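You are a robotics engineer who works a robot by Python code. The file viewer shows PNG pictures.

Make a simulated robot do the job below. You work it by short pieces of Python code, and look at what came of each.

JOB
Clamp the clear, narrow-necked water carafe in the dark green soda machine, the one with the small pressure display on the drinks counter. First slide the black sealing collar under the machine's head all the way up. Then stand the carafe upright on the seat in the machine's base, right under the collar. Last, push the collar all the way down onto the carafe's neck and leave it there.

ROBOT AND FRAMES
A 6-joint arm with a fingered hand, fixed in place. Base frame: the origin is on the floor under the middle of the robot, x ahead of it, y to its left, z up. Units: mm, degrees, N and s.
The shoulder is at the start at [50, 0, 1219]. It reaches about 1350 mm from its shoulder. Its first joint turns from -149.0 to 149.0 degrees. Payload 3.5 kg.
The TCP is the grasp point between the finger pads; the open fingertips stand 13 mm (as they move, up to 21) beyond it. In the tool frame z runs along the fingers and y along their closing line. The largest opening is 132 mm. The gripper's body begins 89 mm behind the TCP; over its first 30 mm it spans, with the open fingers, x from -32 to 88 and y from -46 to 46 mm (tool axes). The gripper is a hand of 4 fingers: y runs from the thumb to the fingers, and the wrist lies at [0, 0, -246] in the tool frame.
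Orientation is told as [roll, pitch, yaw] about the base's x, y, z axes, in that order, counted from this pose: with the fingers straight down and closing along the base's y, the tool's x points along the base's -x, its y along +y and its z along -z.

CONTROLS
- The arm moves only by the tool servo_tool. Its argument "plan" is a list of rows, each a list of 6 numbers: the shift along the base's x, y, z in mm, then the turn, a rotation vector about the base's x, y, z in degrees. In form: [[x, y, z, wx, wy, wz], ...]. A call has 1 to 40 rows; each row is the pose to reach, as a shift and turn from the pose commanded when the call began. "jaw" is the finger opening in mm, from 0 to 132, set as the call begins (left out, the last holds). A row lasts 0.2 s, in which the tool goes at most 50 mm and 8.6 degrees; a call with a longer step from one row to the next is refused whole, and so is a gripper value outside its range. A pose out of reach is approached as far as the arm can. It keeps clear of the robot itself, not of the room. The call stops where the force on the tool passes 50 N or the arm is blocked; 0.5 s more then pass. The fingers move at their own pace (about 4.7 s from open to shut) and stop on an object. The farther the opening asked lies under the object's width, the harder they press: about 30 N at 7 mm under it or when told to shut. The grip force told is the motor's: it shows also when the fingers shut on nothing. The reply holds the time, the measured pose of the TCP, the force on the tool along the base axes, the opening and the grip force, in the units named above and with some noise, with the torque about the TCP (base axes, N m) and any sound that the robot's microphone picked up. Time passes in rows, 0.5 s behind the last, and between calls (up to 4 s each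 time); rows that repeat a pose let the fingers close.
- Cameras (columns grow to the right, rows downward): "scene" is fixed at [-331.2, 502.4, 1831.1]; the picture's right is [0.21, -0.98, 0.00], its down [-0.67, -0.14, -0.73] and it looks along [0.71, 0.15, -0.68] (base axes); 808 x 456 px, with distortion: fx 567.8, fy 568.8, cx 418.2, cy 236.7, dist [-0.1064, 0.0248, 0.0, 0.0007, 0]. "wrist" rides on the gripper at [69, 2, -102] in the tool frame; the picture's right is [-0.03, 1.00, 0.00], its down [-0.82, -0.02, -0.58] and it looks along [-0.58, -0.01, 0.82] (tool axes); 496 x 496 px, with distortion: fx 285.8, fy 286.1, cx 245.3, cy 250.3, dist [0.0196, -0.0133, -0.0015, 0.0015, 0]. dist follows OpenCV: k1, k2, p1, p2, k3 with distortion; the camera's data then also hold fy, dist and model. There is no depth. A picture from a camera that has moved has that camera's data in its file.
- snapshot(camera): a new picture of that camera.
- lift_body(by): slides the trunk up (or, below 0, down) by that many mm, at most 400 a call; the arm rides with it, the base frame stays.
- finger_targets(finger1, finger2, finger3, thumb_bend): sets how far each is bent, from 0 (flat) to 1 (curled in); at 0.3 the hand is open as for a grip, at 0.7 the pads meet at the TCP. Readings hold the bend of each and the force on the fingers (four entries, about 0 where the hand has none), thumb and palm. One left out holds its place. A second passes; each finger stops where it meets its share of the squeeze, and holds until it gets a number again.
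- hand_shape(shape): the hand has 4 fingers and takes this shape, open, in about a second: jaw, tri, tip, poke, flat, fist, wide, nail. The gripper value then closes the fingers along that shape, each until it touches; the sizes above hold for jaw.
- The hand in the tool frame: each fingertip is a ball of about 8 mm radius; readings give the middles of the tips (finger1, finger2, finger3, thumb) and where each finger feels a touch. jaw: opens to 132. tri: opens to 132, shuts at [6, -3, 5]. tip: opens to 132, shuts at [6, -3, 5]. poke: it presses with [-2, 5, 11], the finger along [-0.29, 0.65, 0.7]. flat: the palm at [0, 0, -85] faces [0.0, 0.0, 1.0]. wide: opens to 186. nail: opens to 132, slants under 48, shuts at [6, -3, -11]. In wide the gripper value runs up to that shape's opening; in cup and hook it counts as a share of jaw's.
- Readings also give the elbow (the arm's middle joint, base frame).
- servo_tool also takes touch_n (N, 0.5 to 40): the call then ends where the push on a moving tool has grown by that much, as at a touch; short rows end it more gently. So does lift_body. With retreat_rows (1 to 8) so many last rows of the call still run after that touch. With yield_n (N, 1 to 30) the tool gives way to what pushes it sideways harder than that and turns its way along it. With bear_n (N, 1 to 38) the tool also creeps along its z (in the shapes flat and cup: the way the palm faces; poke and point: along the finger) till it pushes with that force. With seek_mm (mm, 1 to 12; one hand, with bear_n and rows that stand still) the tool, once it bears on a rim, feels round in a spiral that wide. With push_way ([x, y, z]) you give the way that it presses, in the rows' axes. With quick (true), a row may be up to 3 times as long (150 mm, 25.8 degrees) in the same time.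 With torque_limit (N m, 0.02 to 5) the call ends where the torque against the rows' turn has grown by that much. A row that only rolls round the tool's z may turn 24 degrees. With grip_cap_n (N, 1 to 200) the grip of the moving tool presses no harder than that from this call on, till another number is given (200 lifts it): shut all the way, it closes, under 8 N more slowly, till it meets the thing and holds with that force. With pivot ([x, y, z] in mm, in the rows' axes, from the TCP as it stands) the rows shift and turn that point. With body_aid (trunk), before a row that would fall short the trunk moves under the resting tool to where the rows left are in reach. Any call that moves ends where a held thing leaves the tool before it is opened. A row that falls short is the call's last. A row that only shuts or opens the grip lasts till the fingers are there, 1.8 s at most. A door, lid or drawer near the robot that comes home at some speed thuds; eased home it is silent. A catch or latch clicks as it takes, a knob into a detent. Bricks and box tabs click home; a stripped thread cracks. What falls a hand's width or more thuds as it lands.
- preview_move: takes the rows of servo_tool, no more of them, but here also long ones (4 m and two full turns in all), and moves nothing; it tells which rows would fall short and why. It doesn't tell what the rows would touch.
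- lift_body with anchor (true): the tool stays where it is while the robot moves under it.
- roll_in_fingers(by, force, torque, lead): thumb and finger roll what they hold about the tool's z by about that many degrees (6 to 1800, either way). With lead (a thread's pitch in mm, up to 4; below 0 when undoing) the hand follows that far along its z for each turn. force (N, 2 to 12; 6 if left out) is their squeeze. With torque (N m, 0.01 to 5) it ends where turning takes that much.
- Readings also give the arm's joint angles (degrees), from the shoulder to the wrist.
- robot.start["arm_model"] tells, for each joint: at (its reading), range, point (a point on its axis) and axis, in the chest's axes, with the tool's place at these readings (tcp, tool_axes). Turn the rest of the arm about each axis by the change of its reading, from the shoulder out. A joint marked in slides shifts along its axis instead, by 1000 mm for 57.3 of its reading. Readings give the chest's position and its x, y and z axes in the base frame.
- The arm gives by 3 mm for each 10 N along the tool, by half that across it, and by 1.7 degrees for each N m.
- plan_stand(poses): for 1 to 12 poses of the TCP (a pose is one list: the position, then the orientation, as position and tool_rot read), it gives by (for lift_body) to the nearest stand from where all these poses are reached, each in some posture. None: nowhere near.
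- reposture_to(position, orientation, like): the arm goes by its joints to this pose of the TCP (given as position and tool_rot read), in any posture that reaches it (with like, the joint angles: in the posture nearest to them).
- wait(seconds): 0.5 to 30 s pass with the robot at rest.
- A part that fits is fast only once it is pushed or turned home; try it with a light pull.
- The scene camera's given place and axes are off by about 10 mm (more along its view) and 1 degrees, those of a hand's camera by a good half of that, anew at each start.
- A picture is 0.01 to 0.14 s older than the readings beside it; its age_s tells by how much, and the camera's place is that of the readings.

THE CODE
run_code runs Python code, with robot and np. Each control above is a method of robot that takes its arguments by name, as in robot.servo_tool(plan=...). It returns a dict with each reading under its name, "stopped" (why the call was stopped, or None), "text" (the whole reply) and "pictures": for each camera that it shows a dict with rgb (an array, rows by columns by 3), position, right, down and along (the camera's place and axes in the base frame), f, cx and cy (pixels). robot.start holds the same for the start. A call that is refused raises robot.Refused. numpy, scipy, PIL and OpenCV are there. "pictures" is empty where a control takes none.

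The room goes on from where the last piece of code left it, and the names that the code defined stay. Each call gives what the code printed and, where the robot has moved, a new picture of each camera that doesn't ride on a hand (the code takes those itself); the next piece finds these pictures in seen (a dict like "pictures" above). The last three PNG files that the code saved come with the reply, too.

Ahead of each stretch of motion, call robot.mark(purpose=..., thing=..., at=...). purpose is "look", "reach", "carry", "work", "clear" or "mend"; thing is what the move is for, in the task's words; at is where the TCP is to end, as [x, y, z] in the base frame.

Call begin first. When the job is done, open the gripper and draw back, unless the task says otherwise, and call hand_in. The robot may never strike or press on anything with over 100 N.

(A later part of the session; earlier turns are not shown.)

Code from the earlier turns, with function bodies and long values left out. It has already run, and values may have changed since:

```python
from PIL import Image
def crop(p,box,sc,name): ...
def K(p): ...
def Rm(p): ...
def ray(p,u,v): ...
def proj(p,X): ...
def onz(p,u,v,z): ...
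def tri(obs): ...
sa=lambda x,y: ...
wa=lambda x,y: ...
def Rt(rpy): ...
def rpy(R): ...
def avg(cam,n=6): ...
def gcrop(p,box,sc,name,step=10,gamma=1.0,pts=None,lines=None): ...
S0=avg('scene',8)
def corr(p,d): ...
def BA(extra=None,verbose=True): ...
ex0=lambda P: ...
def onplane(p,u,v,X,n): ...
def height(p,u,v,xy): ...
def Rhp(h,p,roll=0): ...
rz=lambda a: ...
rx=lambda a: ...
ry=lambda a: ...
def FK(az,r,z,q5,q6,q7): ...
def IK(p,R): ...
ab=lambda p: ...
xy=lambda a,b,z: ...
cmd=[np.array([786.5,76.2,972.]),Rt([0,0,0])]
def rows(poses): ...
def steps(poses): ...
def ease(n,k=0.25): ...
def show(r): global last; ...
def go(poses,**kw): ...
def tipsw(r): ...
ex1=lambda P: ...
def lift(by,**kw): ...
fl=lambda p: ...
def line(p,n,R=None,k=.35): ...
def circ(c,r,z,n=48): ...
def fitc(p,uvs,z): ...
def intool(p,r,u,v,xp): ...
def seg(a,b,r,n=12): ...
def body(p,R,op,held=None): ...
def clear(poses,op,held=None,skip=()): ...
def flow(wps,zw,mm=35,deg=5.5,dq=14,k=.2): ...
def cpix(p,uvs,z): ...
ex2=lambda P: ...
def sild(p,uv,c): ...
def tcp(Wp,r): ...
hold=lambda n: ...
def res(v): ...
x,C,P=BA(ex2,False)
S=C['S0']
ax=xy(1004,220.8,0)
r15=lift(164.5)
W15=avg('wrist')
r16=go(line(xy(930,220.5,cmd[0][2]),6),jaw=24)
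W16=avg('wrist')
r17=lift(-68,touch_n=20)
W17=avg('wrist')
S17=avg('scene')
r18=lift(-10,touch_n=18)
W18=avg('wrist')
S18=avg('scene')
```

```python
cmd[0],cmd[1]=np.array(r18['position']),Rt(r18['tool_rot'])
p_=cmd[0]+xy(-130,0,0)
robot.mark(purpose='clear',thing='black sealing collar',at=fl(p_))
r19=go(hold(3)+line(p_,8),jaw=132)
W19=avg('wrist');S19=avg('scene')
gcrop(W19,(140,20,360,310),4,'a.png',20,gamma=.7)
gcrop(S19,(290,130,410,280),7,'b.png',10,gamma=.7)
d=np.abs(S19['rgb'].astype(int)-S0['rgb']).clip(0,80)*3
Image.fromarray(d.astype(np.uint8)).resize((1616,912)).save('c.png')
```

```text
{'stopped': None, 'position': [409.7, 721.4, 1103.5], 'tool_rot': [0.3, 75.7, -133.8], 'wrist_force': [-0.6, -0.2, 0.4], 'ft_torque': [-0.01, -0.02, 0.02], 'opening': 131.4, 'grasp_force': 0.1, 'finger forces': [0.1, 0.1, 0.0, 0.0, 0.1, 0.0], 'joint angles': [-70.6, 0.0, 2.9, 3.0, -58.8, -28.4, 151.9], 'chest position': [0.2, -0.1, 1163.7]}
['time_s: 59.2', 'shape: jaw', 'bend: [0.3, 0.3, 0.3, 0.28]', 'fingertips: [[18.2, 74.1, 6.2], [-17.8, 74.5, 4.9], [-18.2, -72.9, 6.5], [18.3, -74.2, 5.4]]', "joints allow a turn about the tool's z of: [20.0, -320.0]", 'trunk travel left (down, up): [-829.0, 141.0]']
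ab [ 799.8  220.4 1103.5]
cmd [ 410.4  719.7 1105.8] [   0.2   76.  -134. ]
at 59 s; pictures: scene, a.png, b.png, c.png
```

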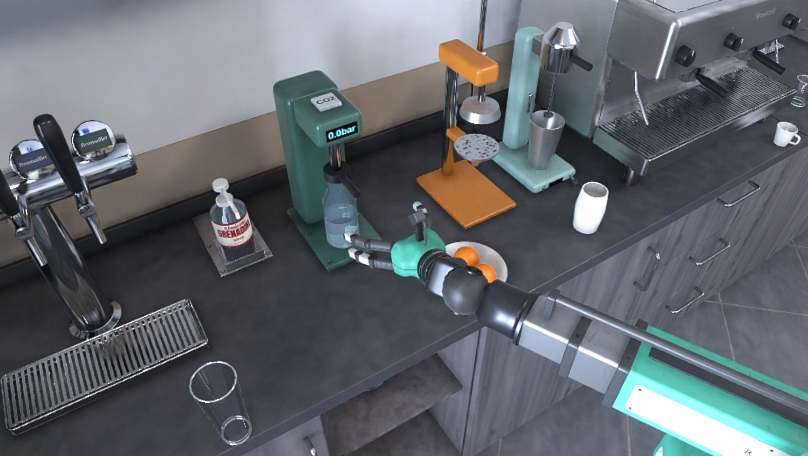

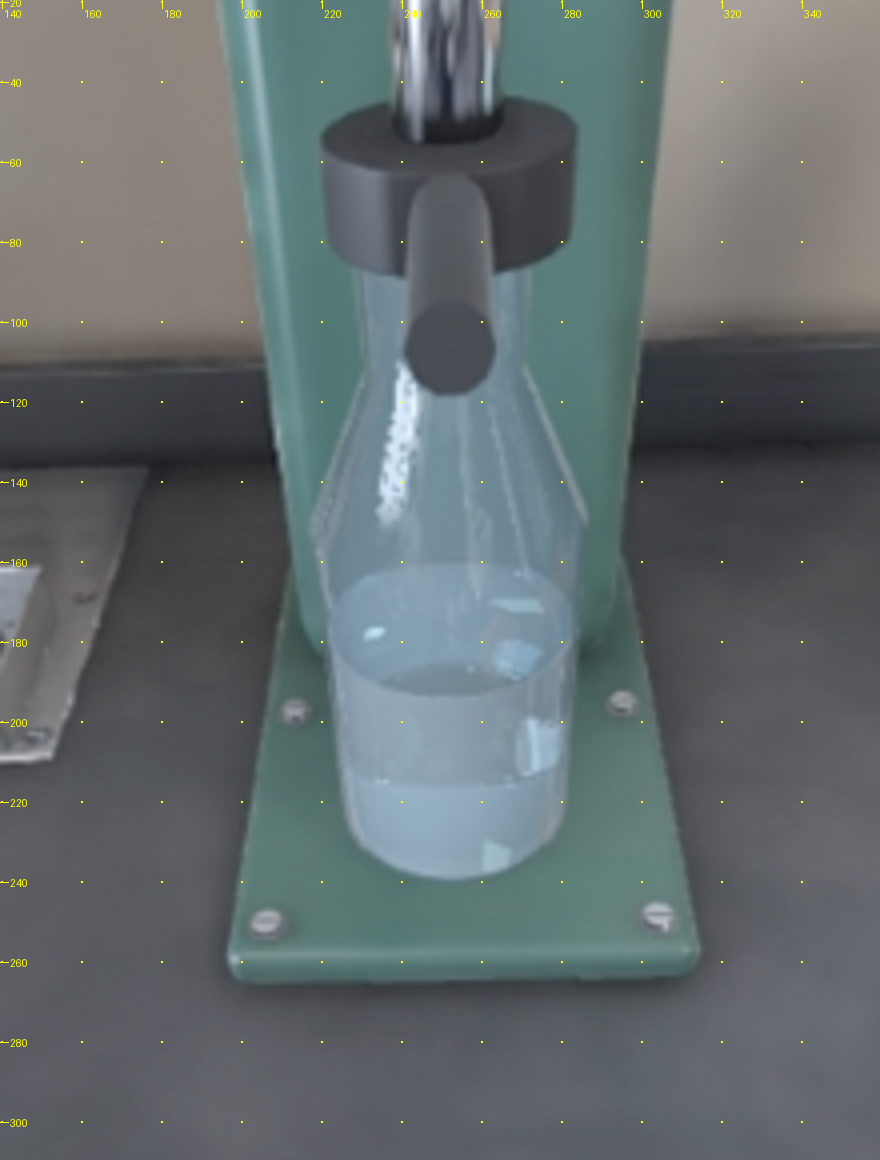

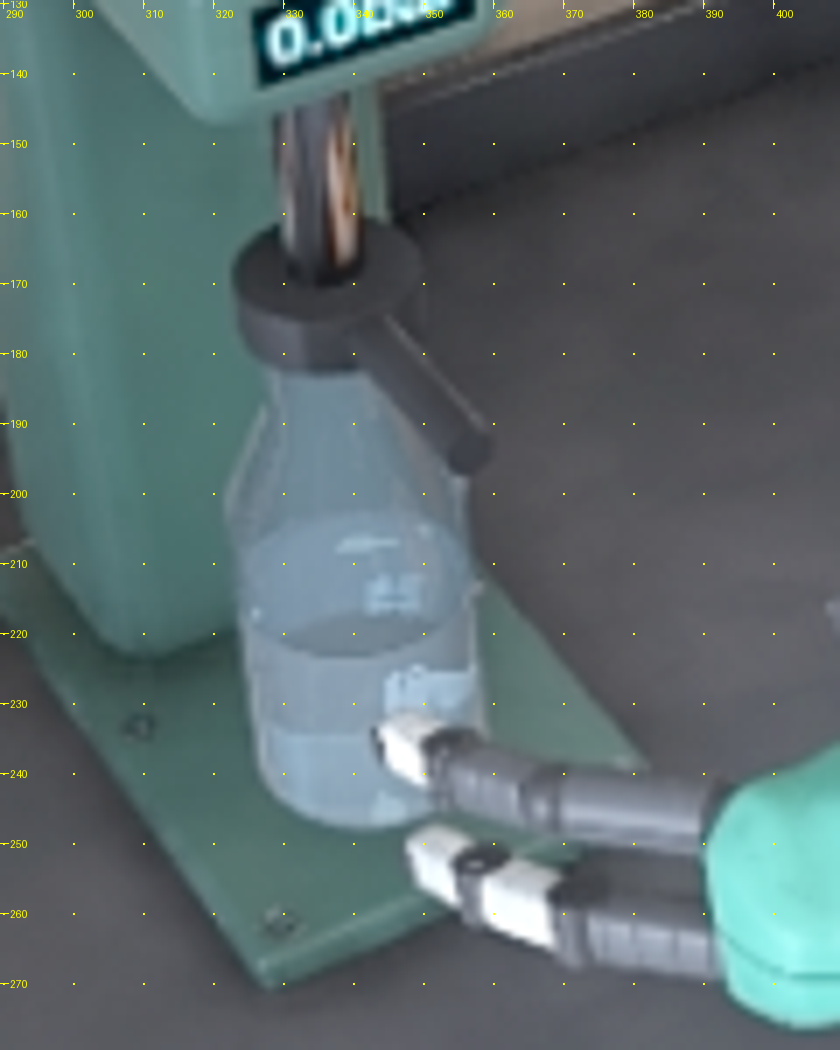

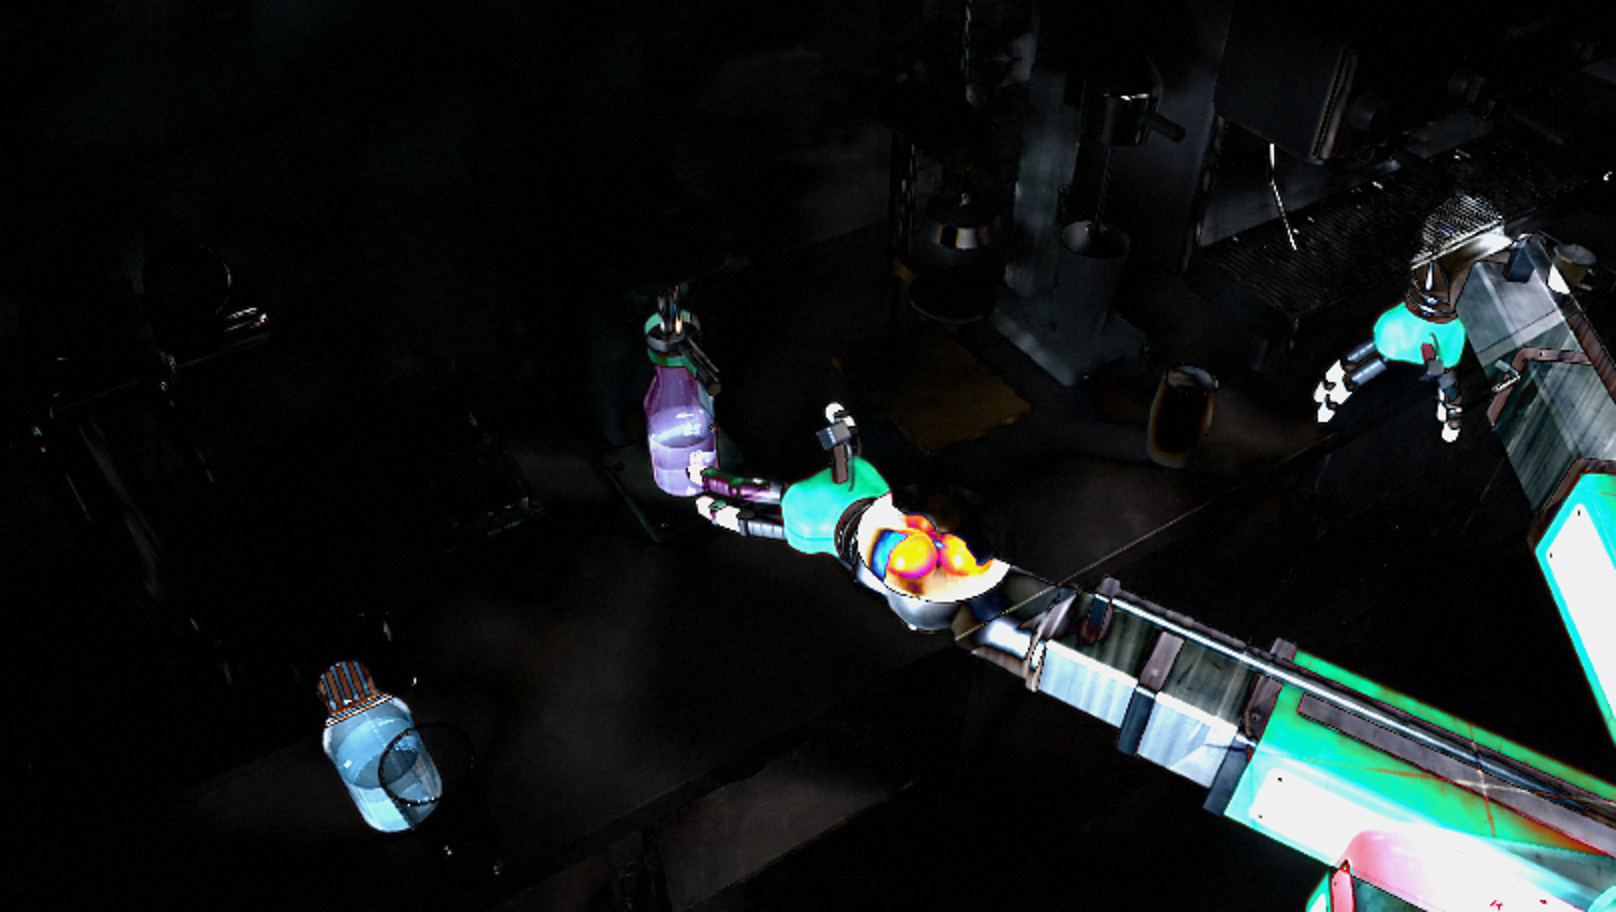

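Request:
hand_in()

```text
Handed in.
```

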